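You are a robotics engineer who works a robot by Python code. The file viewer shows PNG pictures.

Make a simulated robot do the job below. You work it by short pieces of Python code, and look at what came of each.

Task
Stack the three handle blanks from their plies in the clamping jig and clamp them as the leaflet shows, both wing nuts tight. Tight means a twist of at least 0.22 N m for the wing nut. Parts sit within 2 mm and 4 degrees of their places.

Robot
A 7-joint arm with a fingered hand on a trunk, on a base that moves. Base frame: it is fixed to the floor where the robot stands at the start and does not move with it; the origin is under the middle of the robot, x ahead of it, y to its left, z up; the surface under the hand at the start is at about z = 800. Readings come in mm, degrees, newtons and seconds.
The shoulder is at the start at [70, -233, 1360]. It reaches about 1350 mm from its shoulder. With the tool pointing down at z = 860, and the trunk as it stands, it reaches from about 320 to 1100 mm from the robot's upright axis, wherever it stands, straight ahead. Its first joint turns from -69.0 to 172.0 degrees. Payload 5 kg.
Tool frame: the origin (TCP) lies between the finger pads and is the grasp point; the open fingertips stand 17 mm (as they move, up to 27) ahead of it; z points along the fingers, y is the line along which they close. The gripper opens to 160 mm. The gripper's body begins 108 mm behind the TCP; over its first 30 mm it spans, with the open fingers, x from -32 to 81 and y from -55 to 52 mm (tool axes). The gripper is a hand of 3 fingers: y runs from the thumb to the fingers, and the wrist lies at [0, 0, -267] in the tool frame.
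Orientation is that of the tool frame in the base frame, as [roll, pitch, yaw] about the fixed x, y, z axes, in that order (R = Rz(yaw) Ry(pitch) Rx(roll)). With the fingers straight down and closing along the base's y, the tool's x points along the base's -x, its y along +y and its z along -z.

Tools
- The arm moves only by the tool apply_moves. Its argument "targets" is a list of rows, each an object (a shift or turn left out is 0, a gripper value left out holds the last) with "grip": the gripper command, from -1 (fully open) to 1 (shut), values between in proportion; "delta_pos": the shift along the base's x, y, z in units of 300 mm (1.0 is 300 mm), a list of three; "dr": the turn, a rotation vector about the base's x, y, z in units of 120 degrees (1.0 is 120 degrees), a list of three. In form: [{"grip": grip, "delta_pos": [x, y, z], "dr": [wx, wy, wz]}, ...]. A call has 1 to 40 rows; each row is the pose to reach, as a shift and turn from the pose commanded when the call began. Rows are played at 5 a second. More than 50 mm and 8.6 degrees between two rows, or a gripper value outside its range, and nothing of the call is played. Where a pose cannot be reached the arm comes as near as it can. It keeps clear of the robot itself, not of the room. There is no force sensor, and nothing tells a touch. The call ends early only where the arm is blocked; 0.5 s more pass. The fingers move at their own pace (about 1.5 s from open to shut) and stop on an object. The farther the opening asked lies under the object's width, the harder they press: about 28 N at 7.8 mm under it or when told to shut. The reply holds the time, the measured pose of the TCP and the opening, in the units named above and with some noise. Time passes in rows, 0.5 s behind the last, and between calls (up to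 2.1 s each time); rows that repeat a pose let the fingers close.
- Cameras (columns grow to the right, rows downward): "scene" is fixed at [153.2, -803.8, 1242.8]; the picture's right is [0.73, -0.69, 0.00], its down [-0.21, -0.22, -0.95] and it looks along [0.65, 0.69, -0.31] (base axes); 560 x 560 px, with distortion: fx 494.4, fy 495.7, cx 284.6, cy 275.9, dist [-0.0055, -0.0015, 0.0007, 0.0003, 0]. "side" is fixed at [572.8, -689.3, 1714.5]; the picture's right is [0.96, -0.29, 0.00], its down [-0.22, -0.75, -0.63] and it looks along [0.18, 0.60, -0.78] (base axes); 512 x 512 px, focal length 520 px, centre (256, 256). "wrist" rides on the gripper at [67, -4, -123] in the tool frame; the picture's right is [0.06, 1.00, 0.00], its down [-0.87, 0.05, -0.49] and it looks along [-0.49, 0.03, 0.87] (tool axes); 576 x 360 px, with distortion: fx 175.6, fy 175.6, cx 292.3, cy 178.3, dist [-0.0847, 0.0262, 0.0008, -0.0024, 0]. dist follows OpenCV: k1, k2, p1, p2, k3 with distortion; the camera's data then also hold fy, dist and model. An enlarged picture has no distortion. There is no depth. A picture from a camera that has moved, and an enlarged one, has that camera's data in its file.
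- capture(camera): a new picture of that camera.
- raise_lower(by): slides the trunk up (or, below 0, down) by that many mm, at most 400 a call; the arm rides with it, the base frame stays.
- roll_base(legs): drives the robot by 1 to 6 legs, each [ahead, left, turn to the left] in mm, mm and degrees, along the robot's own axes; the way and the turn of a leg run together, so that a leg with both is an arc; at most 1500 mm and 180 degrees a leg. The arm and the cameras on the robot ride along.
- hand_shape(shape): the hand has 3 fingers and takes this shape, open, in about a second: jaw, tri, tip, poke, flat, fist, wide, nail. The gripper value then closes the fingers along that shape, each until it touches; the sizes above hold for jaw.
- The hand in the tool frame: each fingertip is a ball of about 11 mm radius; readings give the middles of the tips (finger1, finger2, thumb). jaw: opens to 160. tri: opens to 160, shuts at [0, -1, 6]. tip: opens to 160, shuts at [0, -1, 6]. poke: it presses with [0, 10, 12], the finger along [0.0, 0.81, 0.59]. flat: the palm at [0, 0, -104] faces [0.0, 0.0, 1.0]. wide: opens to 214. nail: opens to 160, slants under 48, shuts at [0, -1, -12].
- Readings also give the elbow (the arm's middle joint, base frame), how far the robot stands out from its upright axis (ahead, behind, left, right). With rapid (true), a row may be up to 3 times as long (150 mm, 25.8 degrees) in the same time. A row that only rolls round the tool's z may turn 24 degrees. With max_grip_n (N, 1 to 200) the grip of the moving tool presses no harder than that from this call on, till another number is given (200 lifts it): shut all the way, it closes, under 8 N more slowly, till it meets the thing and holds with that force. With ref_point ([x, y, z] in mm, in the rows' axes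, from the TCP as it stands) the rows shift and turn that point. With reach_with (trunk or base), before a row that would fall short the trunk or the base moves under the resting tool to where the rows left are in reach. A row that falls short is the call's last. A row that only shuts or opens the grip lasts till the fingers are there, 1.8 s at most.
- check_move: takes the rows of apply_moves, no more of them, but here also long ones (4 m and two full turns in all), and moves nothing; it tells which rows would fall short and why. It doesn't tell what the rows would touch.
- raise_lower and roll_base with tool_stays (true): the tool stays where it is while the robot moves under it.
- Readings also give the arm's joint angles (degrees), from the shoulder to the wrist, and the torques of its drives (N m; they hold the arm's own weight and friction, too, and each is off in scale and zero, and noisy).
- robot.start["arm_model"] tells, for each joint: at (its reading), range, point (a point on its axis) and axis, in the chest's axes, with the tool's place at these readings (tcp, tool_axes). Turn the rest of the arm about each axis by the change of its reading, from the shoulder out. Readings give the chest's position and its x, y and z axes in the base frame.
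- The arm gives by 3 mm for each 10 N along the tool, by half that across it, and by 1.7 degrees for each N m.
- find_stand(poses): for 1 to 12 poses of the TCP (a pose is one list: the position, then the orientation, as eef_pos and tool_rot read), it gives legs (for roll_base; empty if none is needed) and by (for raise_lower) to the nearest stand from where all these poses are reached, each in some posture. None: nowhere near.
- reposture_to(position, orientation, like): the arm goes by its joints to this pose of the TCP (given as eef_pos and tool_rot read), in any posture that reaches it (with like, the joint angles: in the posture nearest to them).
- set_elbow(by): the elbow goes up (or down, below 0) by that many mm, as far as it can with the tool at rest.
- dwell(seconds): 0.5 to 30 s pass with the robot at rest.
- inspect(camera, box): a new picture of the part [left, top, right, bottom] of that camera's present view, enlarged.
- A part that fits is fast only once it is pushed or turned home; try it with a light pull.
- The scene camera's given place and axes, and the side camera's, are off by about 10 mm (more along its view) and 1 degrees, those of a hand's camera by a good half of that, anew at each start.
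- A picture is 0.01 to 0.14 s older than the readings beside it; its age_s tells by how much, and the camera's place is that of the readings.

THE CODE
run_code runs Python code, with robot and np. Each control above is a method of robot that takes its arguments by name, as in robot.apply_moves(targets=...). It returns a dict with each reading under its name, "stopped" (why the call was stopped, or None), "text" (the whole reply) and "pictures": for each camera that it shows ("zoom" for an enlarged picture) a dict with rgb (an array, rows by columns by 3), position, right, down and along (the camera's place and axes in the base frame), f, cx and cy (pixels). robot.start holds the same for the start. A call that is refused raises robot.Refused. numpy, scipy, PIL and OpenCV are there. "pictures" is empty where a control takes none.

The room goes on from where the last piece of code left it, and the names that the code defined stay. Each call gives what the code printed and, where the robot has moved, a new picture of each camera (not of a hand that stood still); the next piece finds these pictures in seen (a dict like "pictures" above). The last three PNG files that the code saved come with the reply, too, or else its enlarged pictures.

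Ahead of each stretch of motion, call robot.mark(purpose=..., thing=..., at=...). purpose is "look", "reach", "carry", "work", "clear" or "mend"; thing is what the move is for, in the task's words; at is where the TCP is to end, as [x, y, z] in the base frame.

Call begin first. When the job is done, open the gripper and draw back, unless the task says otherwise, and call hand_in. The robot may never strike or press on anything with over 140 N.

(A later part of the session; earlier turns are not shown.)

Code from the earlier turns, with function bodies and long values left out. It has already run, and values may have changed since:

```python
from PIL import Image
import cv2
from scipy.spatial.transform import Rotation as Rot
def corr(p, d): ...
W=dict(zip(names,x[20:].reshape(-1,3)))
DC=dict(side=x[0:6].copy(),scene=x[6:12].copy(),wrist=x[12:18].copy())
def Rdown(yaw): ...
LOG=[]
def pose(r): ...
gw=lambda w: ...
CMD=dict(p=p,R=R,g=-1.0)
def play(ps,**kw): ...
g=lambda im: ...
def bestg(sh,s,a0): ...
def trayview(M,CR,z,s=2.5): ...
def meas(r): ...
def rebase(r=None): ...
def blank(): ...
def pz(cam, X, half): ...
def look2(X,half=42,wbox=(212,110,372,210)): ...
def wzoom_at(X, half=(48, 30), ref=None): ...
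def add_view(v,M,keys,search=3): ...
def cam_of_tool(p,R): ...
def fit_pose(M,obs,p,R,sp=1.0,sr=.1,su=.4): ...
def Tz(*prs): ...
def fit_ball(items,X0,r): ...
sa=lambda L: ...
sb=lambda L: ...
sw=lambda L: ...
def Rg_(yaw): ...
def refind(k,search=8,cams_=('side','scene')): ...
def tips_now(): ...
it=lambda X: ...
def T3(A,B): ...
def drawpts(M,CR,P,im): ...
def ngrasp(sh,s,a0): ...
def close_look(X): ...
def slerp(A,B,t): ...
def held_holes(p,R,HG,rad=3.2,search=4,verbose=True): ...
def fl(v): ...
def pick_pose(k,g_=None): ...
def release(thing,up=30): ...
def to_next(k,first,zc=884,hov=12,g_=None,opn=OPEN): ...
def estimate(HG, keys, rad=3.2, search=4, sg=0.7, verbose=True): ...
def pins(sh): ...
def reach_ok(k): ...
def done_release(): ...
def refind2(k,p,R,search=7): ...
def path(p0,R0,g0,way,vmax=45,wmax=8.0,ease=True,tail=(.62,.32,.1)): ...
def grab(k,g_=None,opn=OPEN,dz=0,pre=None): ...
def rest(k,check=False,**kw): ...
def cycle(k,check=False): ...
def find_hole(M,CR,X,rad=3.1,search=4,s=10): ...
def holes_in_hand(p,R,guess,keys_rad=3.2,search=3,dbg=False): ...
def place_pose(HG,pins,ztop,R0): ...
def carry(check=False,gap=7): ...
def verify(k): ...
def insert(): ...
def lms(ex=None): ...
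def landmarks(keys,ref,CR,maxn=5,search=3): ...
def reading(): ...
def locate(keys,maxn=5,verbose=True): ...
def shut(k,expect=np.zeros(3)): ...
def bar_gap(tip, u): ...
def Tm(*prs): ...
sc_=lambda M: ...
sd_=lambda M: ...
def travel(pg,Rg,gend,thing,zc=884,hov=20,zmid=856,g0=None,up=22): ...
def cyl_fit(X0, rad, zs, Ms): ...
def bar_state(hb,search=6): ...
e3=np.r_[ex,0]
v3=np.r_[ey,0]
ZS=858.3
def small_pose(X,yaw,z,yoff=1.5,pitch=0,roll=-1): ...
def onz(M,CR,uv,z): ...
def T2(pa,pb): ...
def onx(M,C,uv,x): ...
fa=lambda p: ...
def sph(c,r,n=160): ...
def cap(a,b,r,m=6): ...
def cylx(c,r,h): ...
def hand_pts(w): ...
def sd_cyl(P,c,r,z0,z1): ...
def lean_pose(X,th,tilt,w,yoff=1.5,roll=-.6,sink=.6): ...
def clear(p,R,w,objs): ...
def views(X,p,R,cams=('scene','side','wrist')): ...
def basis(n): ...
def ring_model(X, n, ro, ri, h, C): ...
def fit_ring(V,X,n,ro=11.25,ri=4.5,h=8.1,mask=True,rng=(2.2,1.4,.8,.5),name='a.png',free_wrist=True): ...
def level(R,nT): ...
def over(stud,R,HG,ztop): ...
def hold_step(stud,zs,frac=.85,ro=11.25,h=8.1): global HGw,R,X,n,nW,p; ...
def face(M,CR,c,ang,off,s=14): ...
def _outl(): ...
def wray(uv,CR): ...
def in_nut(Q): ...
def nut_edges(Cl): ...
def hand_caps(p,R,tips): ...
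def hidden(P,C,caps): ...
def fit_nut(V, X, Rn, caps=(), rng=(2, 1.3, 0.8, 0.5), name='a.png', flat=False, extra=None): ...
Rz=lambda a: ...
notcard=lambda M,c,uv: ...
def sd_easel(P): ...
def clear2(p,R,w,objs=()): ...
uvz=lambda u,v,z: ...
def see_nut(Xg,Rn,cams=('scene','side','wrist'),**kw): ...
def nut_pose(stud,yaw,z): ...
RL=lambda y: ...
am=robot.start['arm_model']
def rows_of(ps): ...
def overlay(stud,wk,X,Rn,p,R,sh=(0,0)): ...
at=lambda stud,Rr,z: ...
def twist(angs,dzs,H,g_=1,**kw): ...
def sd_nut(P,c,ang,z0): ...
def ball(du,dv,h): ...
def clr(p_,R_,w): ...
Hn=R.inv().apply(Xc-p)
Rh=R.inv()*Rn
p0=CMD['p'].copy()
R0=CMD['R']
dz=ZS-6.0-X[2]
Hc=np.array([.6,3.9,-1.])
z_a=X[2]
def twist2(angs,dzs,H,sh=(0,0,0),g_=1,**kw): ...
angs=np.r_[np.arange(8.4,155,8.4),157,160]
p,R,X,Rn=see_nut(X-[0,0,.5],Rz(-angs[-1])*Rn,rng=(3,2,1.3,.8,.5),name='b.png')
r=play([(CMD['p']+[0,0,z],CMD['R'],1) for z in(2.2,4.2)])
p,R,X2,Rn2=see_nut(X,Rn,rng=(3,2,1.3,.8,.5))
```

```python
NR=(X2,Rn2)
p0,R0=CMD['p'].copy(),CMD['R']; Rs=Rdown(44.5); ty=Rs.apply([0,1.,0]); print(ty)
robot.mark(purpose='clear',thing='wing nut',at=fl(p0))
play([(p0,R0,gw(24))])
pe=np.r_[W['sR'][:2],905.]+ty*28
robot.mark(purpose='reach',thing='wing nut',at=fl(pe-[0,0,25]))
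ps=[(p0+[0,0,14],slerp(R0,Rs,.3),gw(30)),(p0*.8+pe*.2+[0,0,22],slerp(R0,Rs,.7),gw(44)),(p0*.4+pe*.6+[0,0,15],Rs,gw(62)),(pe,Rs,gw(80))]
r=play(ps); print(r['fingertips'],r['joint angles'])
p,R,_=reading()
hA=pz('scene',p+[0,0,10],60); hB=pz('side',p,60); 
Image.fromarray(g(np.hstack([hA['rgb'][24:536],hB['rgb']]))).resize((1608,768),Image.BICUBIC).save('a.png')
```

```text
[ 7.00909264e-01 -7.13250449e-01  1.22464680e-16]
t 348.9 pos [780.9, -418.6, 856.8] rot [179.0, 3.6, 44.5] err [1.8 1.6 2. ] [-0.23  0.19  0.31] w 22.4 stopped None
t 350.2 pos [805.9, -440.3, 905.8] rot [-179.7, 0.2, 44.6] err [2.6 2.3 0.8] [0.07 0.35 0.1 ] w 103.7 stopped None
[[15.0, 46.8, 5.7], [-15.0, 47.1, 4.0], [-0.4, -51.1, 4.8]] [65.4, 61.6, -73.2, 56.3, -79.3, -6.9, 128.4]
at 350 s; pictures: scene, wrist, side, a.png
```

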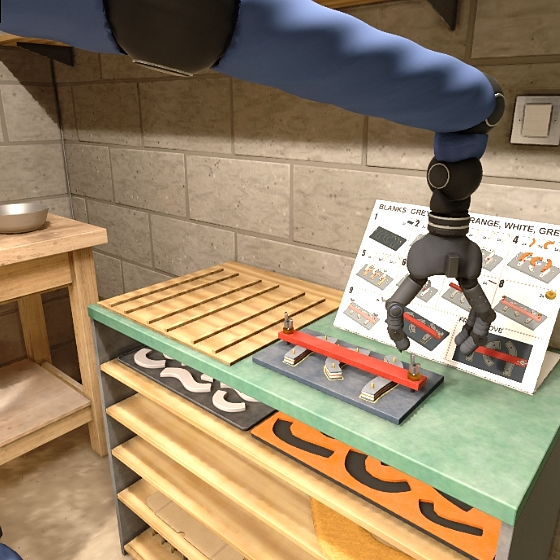

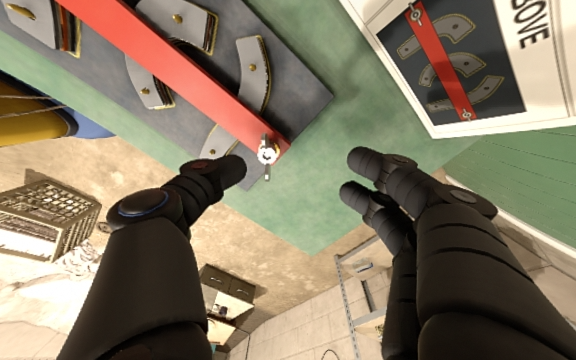

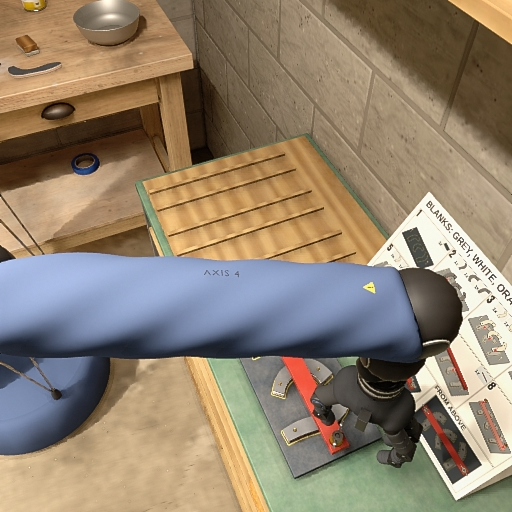

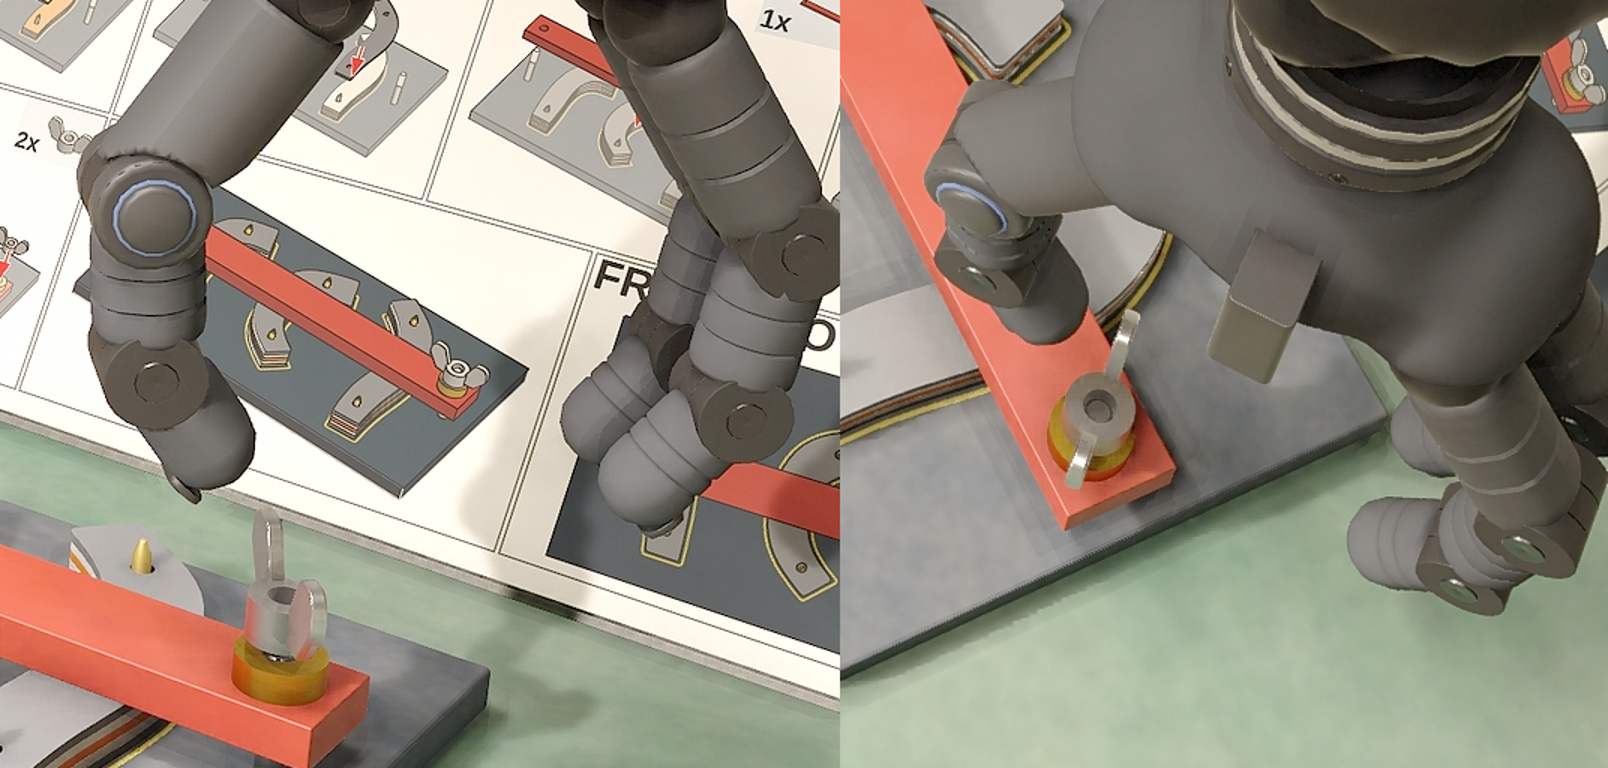

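```python
pe2=np.r_[W['sR'][:2],897.]+ty*59-[2,2,0]
r=play([(CMD['p']*.5+pe2*.5+[0,0,3],Rs,gw(140)),(pe2,Rs,gw(140)),(pe2,Rs,gw(140))],max_grip_n=200); print(r['fingertips'],r['joint angles'],r['joint torques'])
p,R,_=reading()
hA=pz('scene',p+R.apply([0,-70,-10]),45); hB=pz('side',p+R.apply([0,-70,-10]),45); 
Image.fromarray(g(np.hstack([hA['rgb'][24:536],hB['rgb']]))).resize((1608,768),Image.BICUBIC).save('a.png')
```

```text
t 351.7 pos [826.7, -466.1, 898.3] rot [-179.8, 0.2, 44.6] err [3.6 0.6 1.3] [0.   0.28 0.1 ] w 141.0 stopped None
[[14.4, 80.8, 6.4], [-15.0, 80.9, 7.1], [0.4, -81.7, 4.7]] [67.1, 58.0, -74.3, 46.4, -78.7, -6.2, 122.1] [40.7, 18.4, 14.98, 1.03, -0.2, -0.47, 0.09]
at 352 s; pictures: scene, wrist, side, a.png
```

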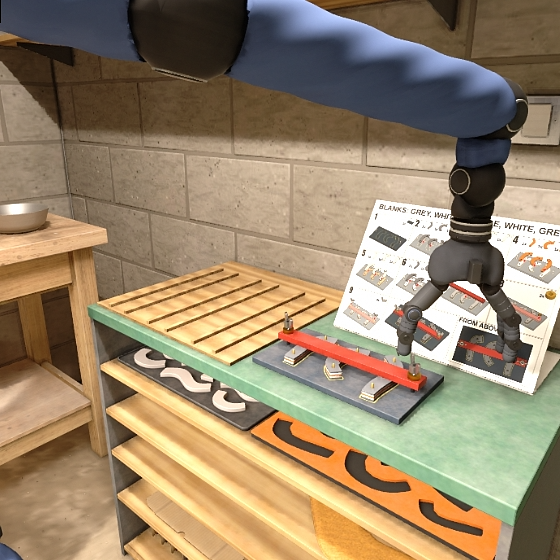

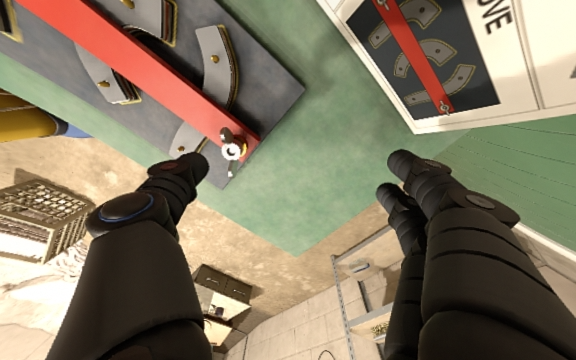

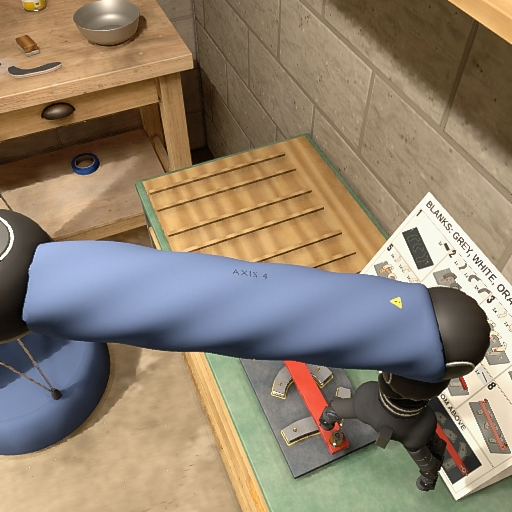

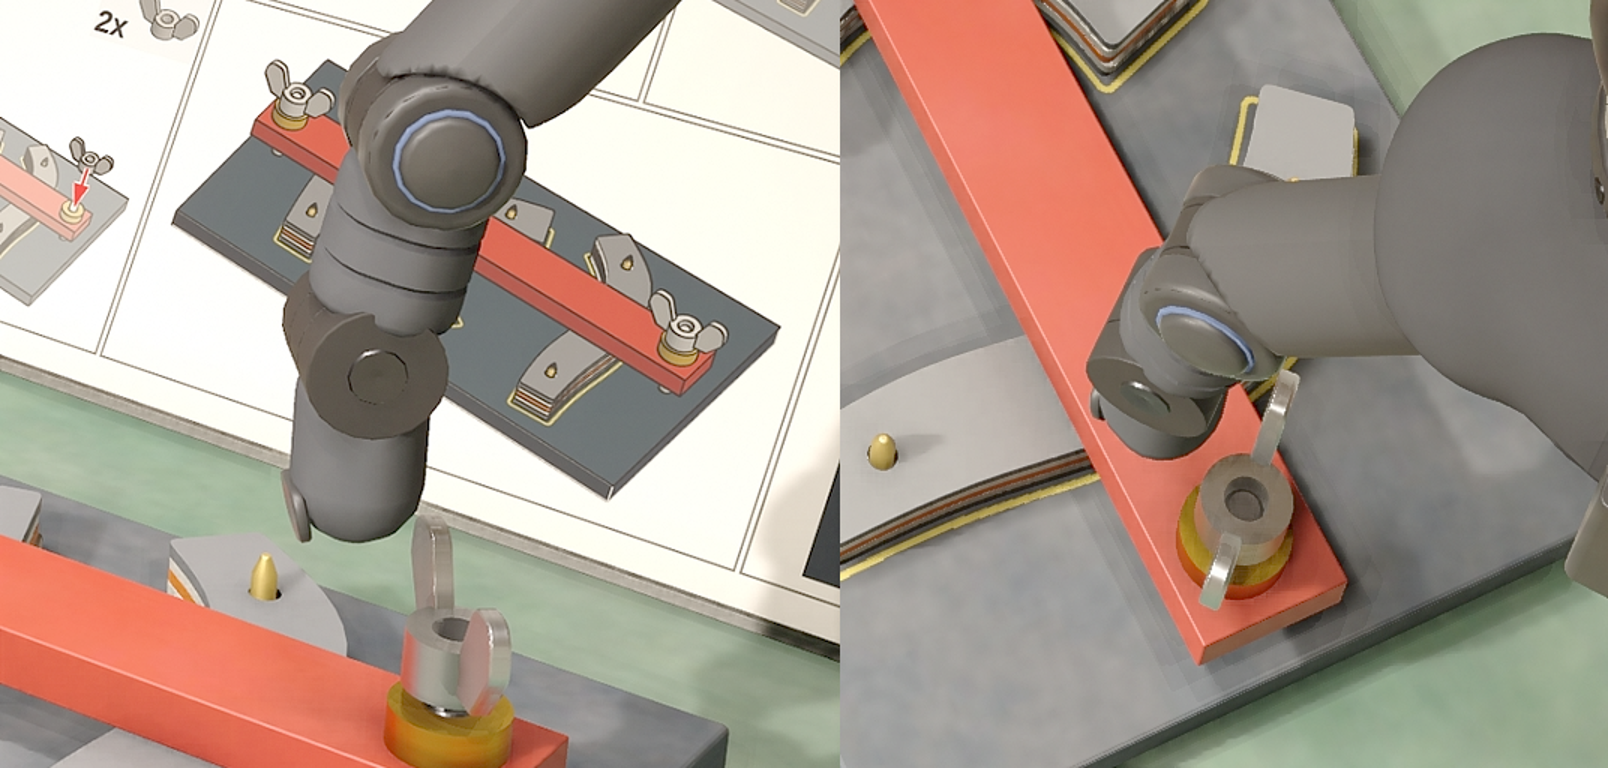

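```python
def tip_caps(p,R):
    t=np.array(LOG[-1]['fingertips'][2],float); d=t+[0,0,-24]; pp=np.array([0,t[1]+10,-60]); 
    return [(p+R.apply(a),p+R.apply(b),r_) for a,b,r_ in((t,d,13.5),(d,pp,14),(pp,np.array([0,-36,-106.]),15),(np.array([0,-22,-135.]),np.array([0,22,-135.]),36))]
def nut_now(stud,z,ang,cams=('scene','side','wrist'),rng=(3,2,1.3,.8,.5),name='a.png'):
    p,R,_=reading(); Xg=np.r_[W[stud][:2],z]; V=[]
    for c in cams:
        if c=='wrist':
            M=wzoom_at(Xg+[0,0,9],half=(48,40))
            if M is not None: V.append((M,cam_of_tool(p,R),c))
        else: M=pz(c,Xg+[0,0,9],26); V.append((M,corr(M,DC[c]),c))
    X,Rn=fit_nut(V,Xg,Rz(ang),caps=tip_caps(p,R),rng=rng,name=name,flat=True)
    w=Rn.apply([1.,0,0]); a=np.degrees(np.arctan2(w[1],w[0])); a=ang+(a-ang+180)%360-180
    T=p+R.apply(LOG[-1]['fingertips'][2])-X; print('  thumb rho %.1f az %.1f h %.1f'%(np.hypot(*T[:2]),np.degrees(np.arctan2(T[1],T[0])),T[2]),'wing',round(a,1))
    return p,R,X,a,V
p,R,X,aR,V=nut_now('sR',851.9,49.5,name='b.png')
Xw,_=fit_ring(V[:2],W['wR'],np.array([0,0,1.]),ro=11.05,h=8.0,name=None,rng=(1,.6,.4)); print('gap',X[2]-Xw[2])
zR0,aR0=X[2],aR; W['sR']=np.r_[X[:2],ZS]
CMD.update(p=p,R=R); TB=np.array(LOG[-1]['fingertips'][2],float); gO=CMD['g']
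def tp(stud,az,z,rho=25.5,Rr=None):
    Rr=Rr or Rs; a=np.radians(az); return (np.r_[W[stud][:2]+rho*np.array([np.cos(a),np.sin(a)]),z]-Rr.apply(TB),Rr,gO)
azs=np.r_[105,np.arange(80,80-900+1,-30),80-900+12,80-900+6]; azs=np.r_[105,np.arange(82,82-870-1,-30),82-888,82-896]
ps=[tp('sR',134,X[2]+31,24.5),tp('sR',126,X[2]+20,25.5)]+[tp('sR',a_,X[2]+17.5+min(0,a_-82)/360*.9,26) for a_ in azs]
print(len(ps),robot.check_move(targets=rows_of(ps))['text'][:80])
P=np.vstack([p_+R_.apply(np.array([[x,y,z] for x in(-28,28) for y,z in((95,17),(92,-20),(85,-60))]+[[83,0,-112]])) for p_,R_,_ in ps]); print('easel',(883+(P[:,2]-803)*.567-P@e3).min())
```

```text
nut [ 783.67 -422.59  851.86] tilt [-0.  0.] wings 49.4 shift [ 0.  -1.2] n [231, 344, 283] med 0.04
  thumb rho 20.7 az 134.6 h 42.5 wing 49.4
ring [ 783.11 -423.08  848.23] tilt [-0.1  0.3] wrist shift [0. 0.] n [107, 73] med 0.0
gap 3.6346752279795282
35 every row is in reach
fingertips at the last pose, as now bent (base frame): [[9
easel 29.35156707471549
at 352 s; pictures: scene, wrist, side, b.png
```

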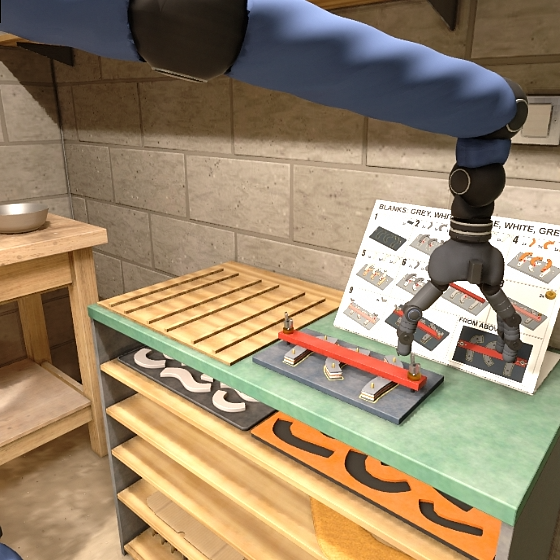

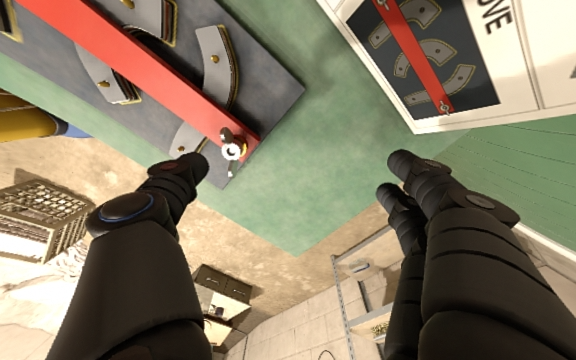

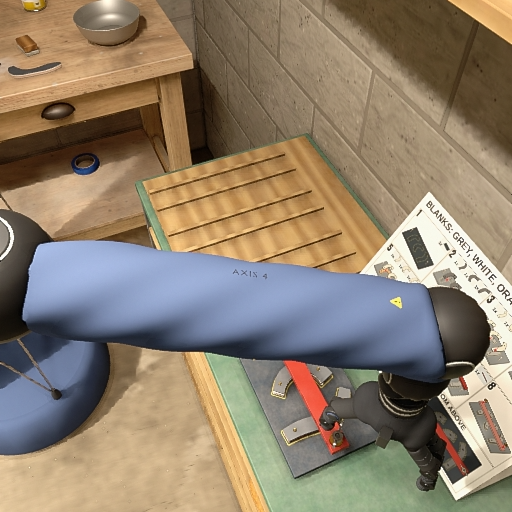

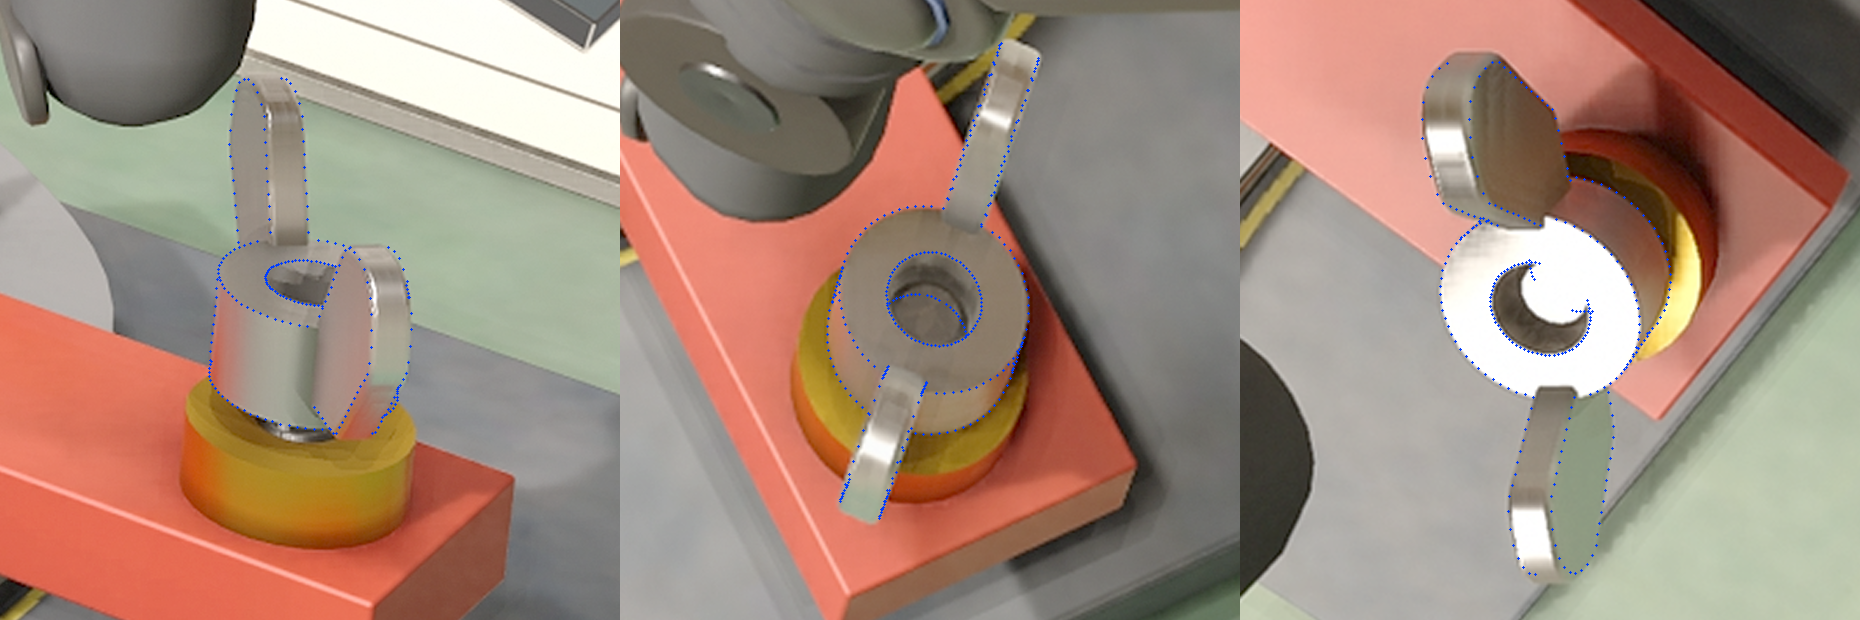

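```python
azs=np.r_[105,np.arange(82,82-510-1,-30),82-530,82-540]
ps=[tp('sR',134,X[2]+31,24.5),tp('sR',126,X[2]+20,25.5)]+[tp('sR',a_,X[2]+17.5+min(0,a_-82)/360*.9,26) for a_ in azs]
robot.mark(purpose='work',thing='wing nut',at=fl(ps[-1][0]))
r=play(ps); print(r['fingertips'],r['joint torques']); azR=azs[-1]
p,R,X,aR,V=nut_now('sR',zR0-1.4,azR-33,rng=(4,3,2,1.3,.8,.5)); print('turned',aR0-aR,'sank',zR0-X[2],'pitch',(zR0-X[2])/(aR0-aR)*360)
```

```text
t 356.7 pos [838.1, -506.3, 870.7] rot [180.0, 0.1, 44.6] err [ 1.1  0.6 -2. ] [-0.07  0.07  0.1 ] w 139.5 stopped None
[[14.4, 80.8, 6.4], [-15.0, 80.9, 7.1], [0.0, -80.9, 5.2]] [42.21, 12.99, 11.34, -3.24, -1.03, 0.08, 0.07]
nut [ 783.62 -422.64  850.01] tilt [-0.  0.] wings -128.7 shift [-0.1 -1.1] n [211, 242, 246] med 0.05
  thumb rho 26.0 az -96.7 h 15.2 wing -488.7
turned 538.1548085901717 sank 1.8547542068877192 pitch 1.2407424477518147
at 357 s; pictures: scene, wrist, side, a.png
```

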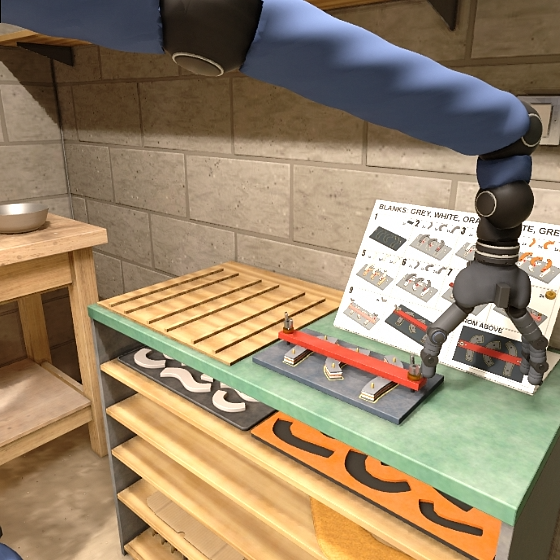

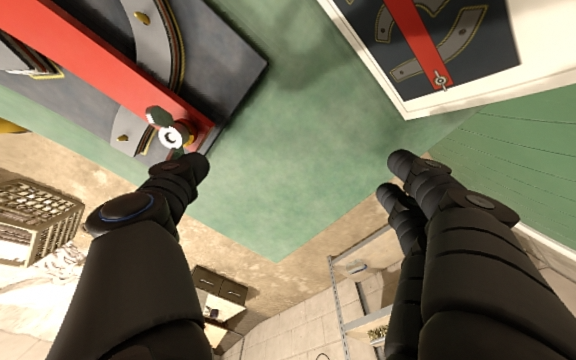

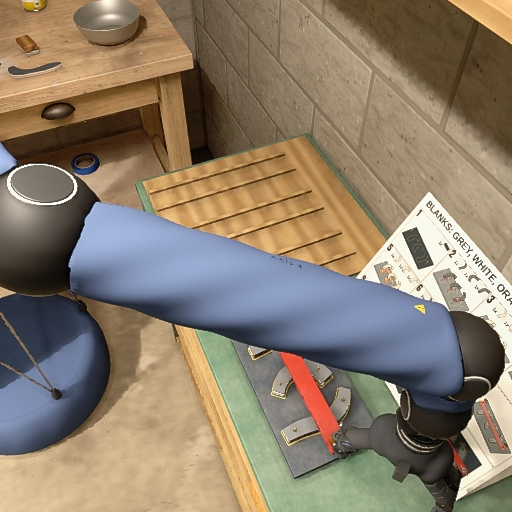

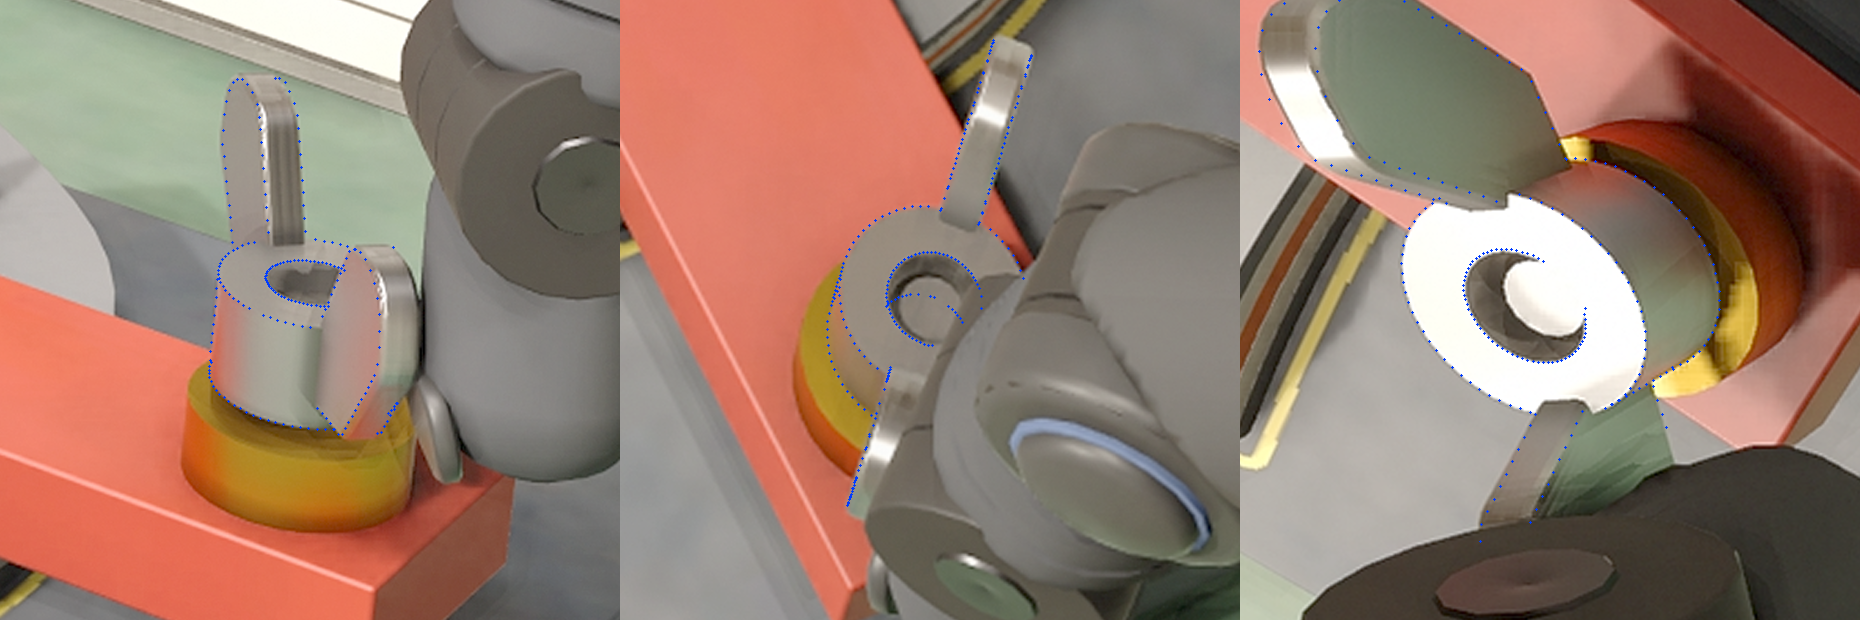

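```python
def spin(stud,az0,tot,z0,rho=26,step=30):
    if tot>45: d=np.r_[15,np.arange(15+step,tot-14,step),tot-6,tot]
    else: d=np.array([tot*.55,tot])
    ps=[tp(stud,az0-a_,z0-a_/360*1.25,rho) for a_ in d]
    r=play(ps); print(r['fingertips'][2],r['joint torques']); return az0-tot,z0-tot/360*1.25
zT=CMD['p'][2]+Rs.apply(TB)[2]+.8
z_b,a_b=X[2],aR
azR,zT=spin('sR',azR,420,zT)
p,R,X,aR,V=nut_now('sR',z_b-1.45,azR-31,rng=(4,3,2,1.3,.8,.5)); print('turned',a_b-aR,'sank',z_b-X[2])
Xw,_=fit_ring(V[:2],W['wR'],np.array([0,0,1.]),ro=11.05,h=8.0,name=None,rng=(1,.6,.4)); print('gap',X[2]-Xw[2])
```

```text
t 362.6 pos [815.0, -489.2, 869.5] rot [-179.9, 0.1, 44.7] err [-1.5  1.7 -2.6] [0.   0.14 0.2 ] w 140.0 stopped None
[-0.2, -82.5, 5.2] [40.83, 12.79, 15.26, -1.9, -0.57, 0.02, 0.17]
nut [ 779.33 -424.97  851.1 ] tilt [-0.  0.] wings 171.3 shift [ 0.7 -6.7] n [64, 15, 290] med 0.03
  thumb rho 23.3 az -165.3 h 13.1 wing -908.7
turned 419.9770600123486 sank -1.0934453091042542
ring [ 782.82 -423.03  848.3 ] tilt [ 1.1 -1.5] wrist shift [ 0. -0.] n [40, 32] med 0.03
gap 2.801300759330502
at 363 s; pictures: scene, wrist, side, a.png
```

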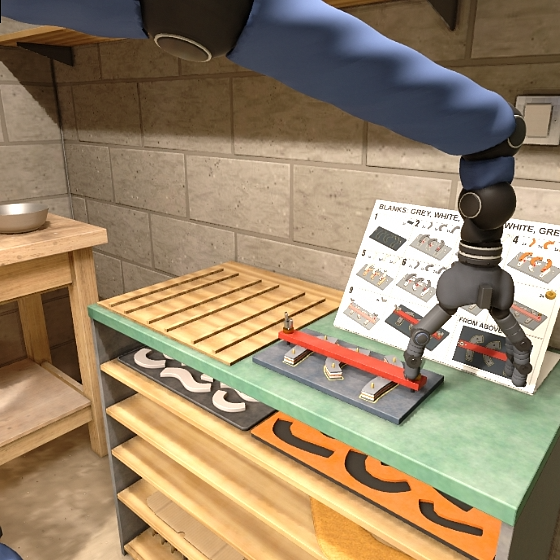

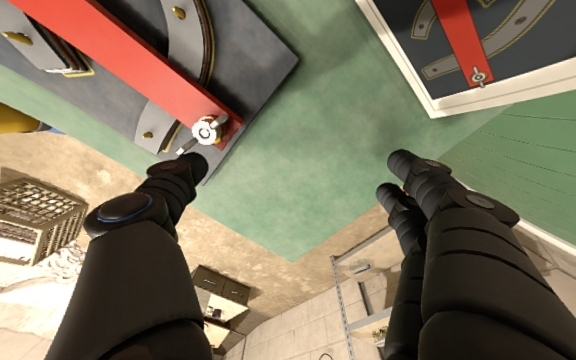

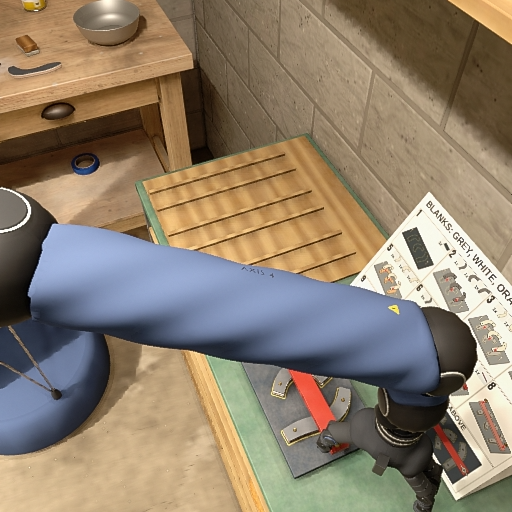

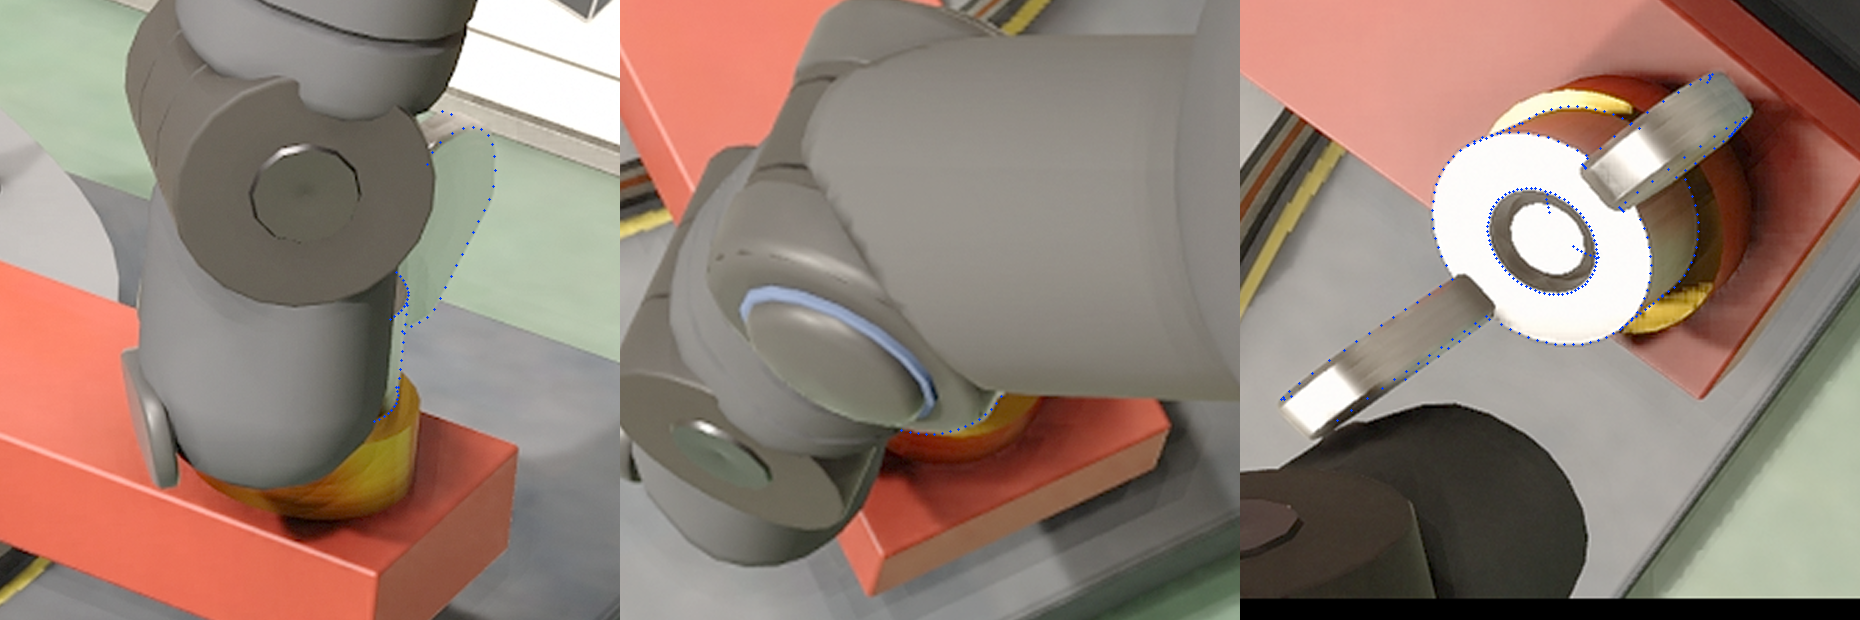

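```python
def arm_axes(r):
    q=np.radians(np.array(r['joint angles'])-am['at']); Rc=np.array(r['chest axes']).T; c=np.array(r['chest position'])
    Rr=Rot.identity(); t=np.zeros(3); A=[];Pn=[]
    for i in range(7):
        a=Rr.apply(am['axis'][i]); pt=Rr.apply(am['point'][i])+t; A.append(Rc@a); Pn.append(c+Rc@pt)
        Q=Rot.from_rotvec(a*q[i]); t=Q.apply(t-pt)+pt; Rr=Q*Rr
    return np.array(A),np.array(Pn),c+Rc@(Rr.apply(am['tcp'])+t)
def tip_force(r,base):
    A,Pn,tcp=arm_axes(r); p_,R_=pose(r); T=tcp+R_.apply(r['fingertips'][2])
    J=np.cross(A,T-Pn)/1000; tau=np.array(r['joint torques'])-base
    w=np.array([0,0,0,0,1/.35,1/.35,1/.2]); return np.linalg.lstsq((J[:,:2]*w[:,None]),tau*w,rcond=None)[0]
A_,Pn_,tcp=arm_axes(LOG[-1]); print(tcp,LOG[-1]['eef_pos'])
BASE=np.array([0,0,0,0,-.55,-.2,.1])
def creep(stud,az,zT,a_w,znut,n,step,Fmax,rho=26):
    for i in range(n):
        az-=step; zT-=step/360*1.25
        r=robot.apply_moves(targets=rows_of([tp(stud,az,zT,rho)])); LOG.append(r); CMD.update(p=tp(stud,az,zT,rho)[0])
        F=tip_force(r,BASE); p_,R_,X_,a_,V_=nut_now(stud,znut,a_w-step*.6,cams=('wrist',),rng=(3,2,1.3,.8,.5))
        t=np.radians(a_-90); Ft=F@[np.cos(t),np.sin(t)]
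        T=p_+R_.apply(r['fingertips'][2])-np.r_[W[stud][:2],znut]; rc=T[:2]@[np.cos(np.radians(a_)),np.sin(np.radians(a_))]
        tq=-(T[0]*F[1]-T[1]*F[0])/1000
        print('STEP az',az,'wing',round(a_,1),'moved',round(a_w-a_,1),'F',F.round(1),'Ft',round(Ft,1),'r',round(rc,1),'torque',round(Ft*min(rc,23)/1000,3),'err',(p_-CMD['p']).round(1),r['fingertips'][2],r['joint torques'][4:])
        znut-=(a_w-a_)/360*1.25; a_w=a_
        if np.linalg.norm(F)>Fmax: break
    return az,zT,a_w,znut
azR,zT=spin('sR',azR,30,zT+1)
azR,zT,aR,zR=creep('sR',azR,zT,aR-30,848.45,6,16,5)
```

```text
[ 812.60077231 -489.08887408  876.11585614] [815.0, -489.2, 869.5]
t 365.7 pos [813.0, -476.9, 870.7] rot [-179.9, 0.1, 44.8] err [-1.9  0.6 -2.2] [0.   0.14 0.3 ] w 140.5 stopped None
[-0.2, -82.5, 5.2] [39.57, 11.57, 16.53, -2.15, -0.31, 0.09, 0.1]
nut [ 783.49 -421.88  847.19] tilt [-0. -0.] wings 136.3 shift [-0.  0.] n [301] med 0.03
  thumb rho 28.1 az 161.9 h 20.6 wing -943.7
STEP az -924 wing -943.7 moved 5.0 F [1.8 0.1] Ft 1.3 r 26.0 torque 0.029 err [-2.4 -0.1 -1.4] [-0.2, -81.5, 3.7] [0.1, -0.07, 0.15]
nut [ 784.06 -421.69  847.39] tilt [-0. -0.] wings 118.1 shift [-0. -0.] n [293] med 0.02
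  thumb rho 27.3 az 143.3 h 18.2 wing -961.9
STEP az -940 wing -961.9 moved 18.3 F [1.9 0.4] Ft 1.9 r 25.3 torque 0.044 err [-1.1  1.  -2.8] [0.3, -81.6, 4.7] [0.08, -0.07, 0.31]
nut [ 784.58 -421.79  847.43] tilt [-0. -0.] wings 101.0 shift [0. 0.] n [287] med 0.03
  thumb rho 27.0 az 126.1 h 19.0 wing -979.0
STEP az -956 wing -979.0 moved 17.1 F [ 1.6 -0.3] Ft 1.6 r 25.0 torque 0.036 err [-0.   1.6 -1.8] [0.3, -81.6, 4.7] [0.04, -0.24, 0.21]
nut [ 783.54 -421.92  847.1 ] tilt [-0. -0.] wings 85.1 shift [ 0. -0.] n [287] med 0.05
  thumb rho 26.7 az 109.7 h 18.2 wing -994.9
STEP az -972 wing -994.9 moved 15.9 F [ 1.9 -0.4] Ft 1.9 r 25.0 torque 0.043 err [-0.7  1.6 -3. ] [0.3, -81.6, 4.7] [0.12, -0.26, 0.22]
nut [ 783.53 -422.55  847.36] tilt [-0. -0.] wings 69.5 shift [-0. -0.] n [287] med 0.05
  thumb rho 25.7 az 96.9 h 18.7 wing -1010.5
STEP az -988 wing -1010.5 moved 15.6 F [ 2.5 -0.6] Ft 2.5 r 22.8 torque 0.058 err [-1.1 -0.8 -1.5] [0.3, -82.8, 5.2] [0.33, -0.33, 0.29]
nut [ 784.03 -421.85  847.16] tilt [-0.  0.] wings 51.5 shift [-0. -0.] n [277] med 0.05
  thumb rho 25.3 az 79.8 h 19.4 wing -1028.5
STEP az -1004 wing -1028.5 moved 18.0 F [ 2.4 -0.8] Ft 2.4 r 23.1 torque 0.055 err [-0.6  0.7 -1.6] [0.1, -82.1, 4.6] [0.33, -0.36, 0.24]
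at 372 s; pictures: scene, wrist, side, a.png
```

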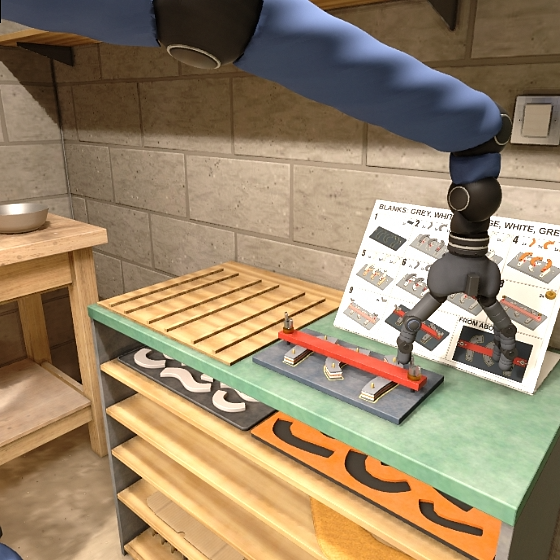

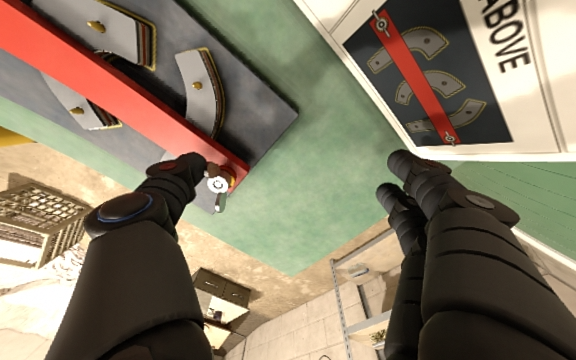

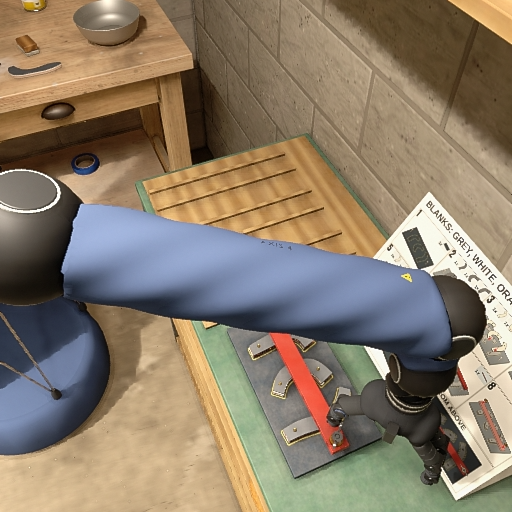

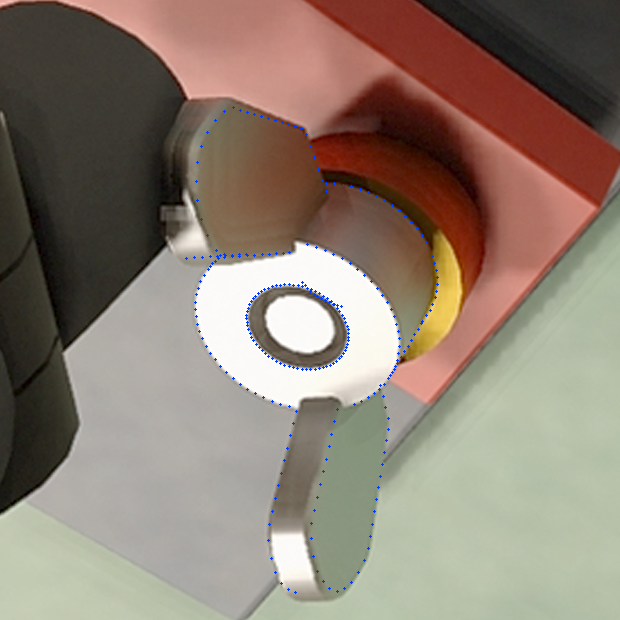

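```python
p,R,X,aR,V=nut_now('sR',848.12,aR,name='b.png')
Xw,_=fit_ring(V[:2],W['wR'],np.array([0,0,1.]),ro=11.05,h=8.0,name=None,rng=(1,.6,.4)); print('gap',X[2]-Xw[2])
a=pz('scene',np.r_[W['sR'][:2],845]+v3*12,28); Image.fromarray(g(cv2.resize(a['rgb'],None,fx=1.8,fy=1.8,interpolation=cv2.INTER_CUBIC))).save('a.png')
```

```text
nut [ 783.66 -422.61  848.1 ] tilt [-0. -0.] wings 51.4 shift [-0.  -1.2] n [212, 328, 273] med 0.05
  thumb rho 26.1 az 79.3 h 18.5 wing -1028.6
ring [ 783.24 -423.15  848.15] tilt [-0.   0.1] wrist shift [-0. -0.] n [78, 71] med 0.01
gap -0.05726540396506152
at 372 s; pictures: b.png, a.png
```

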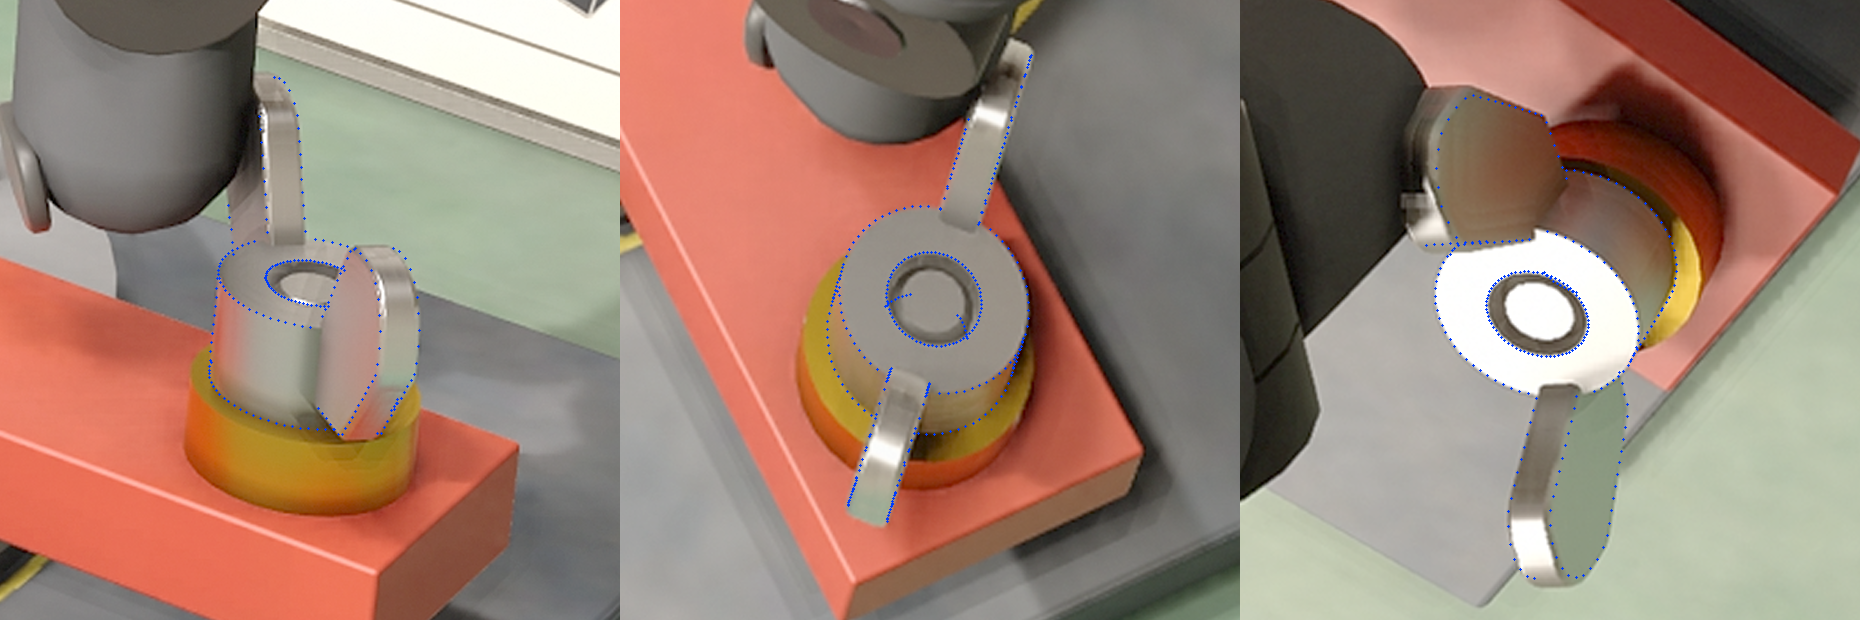

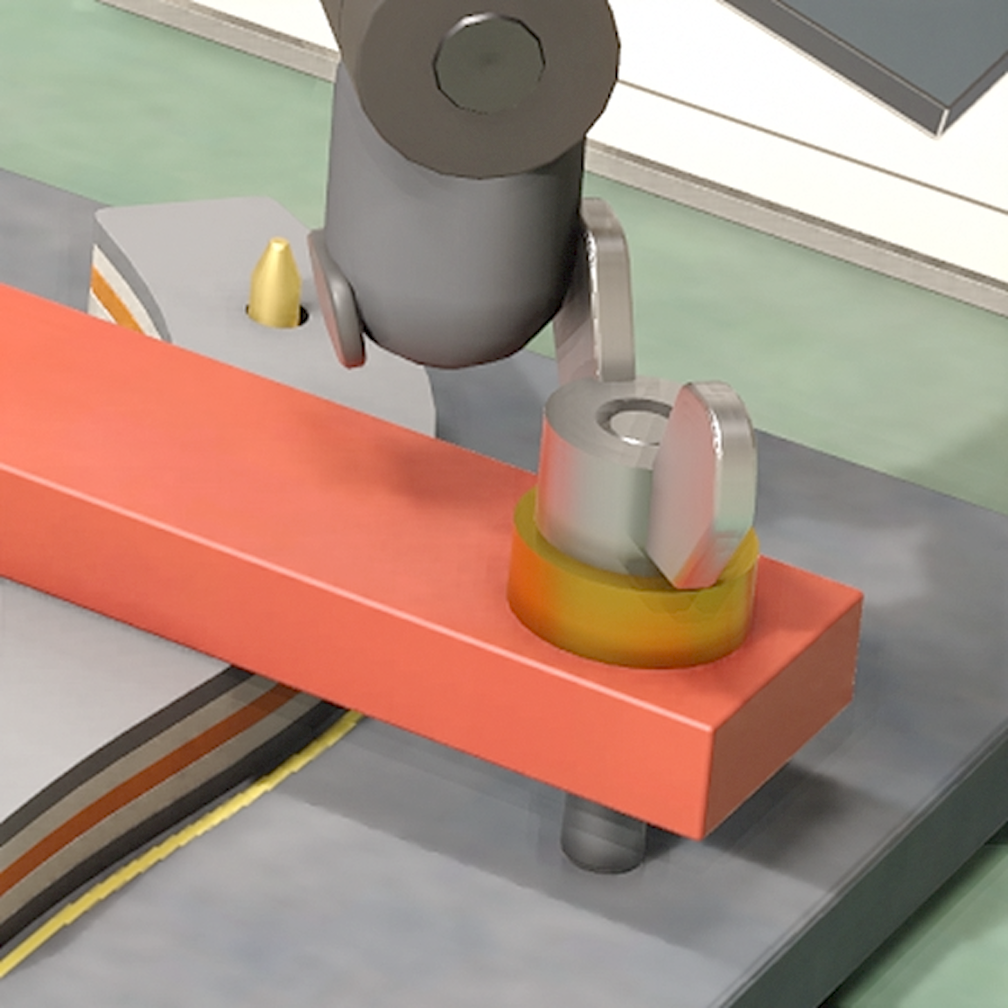

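```python
zR=X[2]
p_,R_,XL,aL,V=nut_now('sL',852.84,63,cams=('scene','side'))
XwL,_=fit_ring(V[:2],W['wL'],np.array([0,0,1.]),ro=11.05,h=8.0,name=None,rng=(1,.6,.4)); print('gap',XL[2]-XwL[2],(XL[2]-XwL[2])/1.25*360)
```

```text
nut [ 751.52 -153.28  852.42] tilt [ 0. -0.] wings 63.1 shift [ 0. -0.] n [244, 30] med 0.05
  thumb rho 246.4 az -81.4 h 14.2 wing 63.1
ring [ 753.21 -151.23  847.52] tilt [0.6 0.3] wrist shift [-0. -0.] n [133, 0] med 0.04
gap 4.900854672142714 1411.4461455771016
at 372 s; pictures: a.png
```

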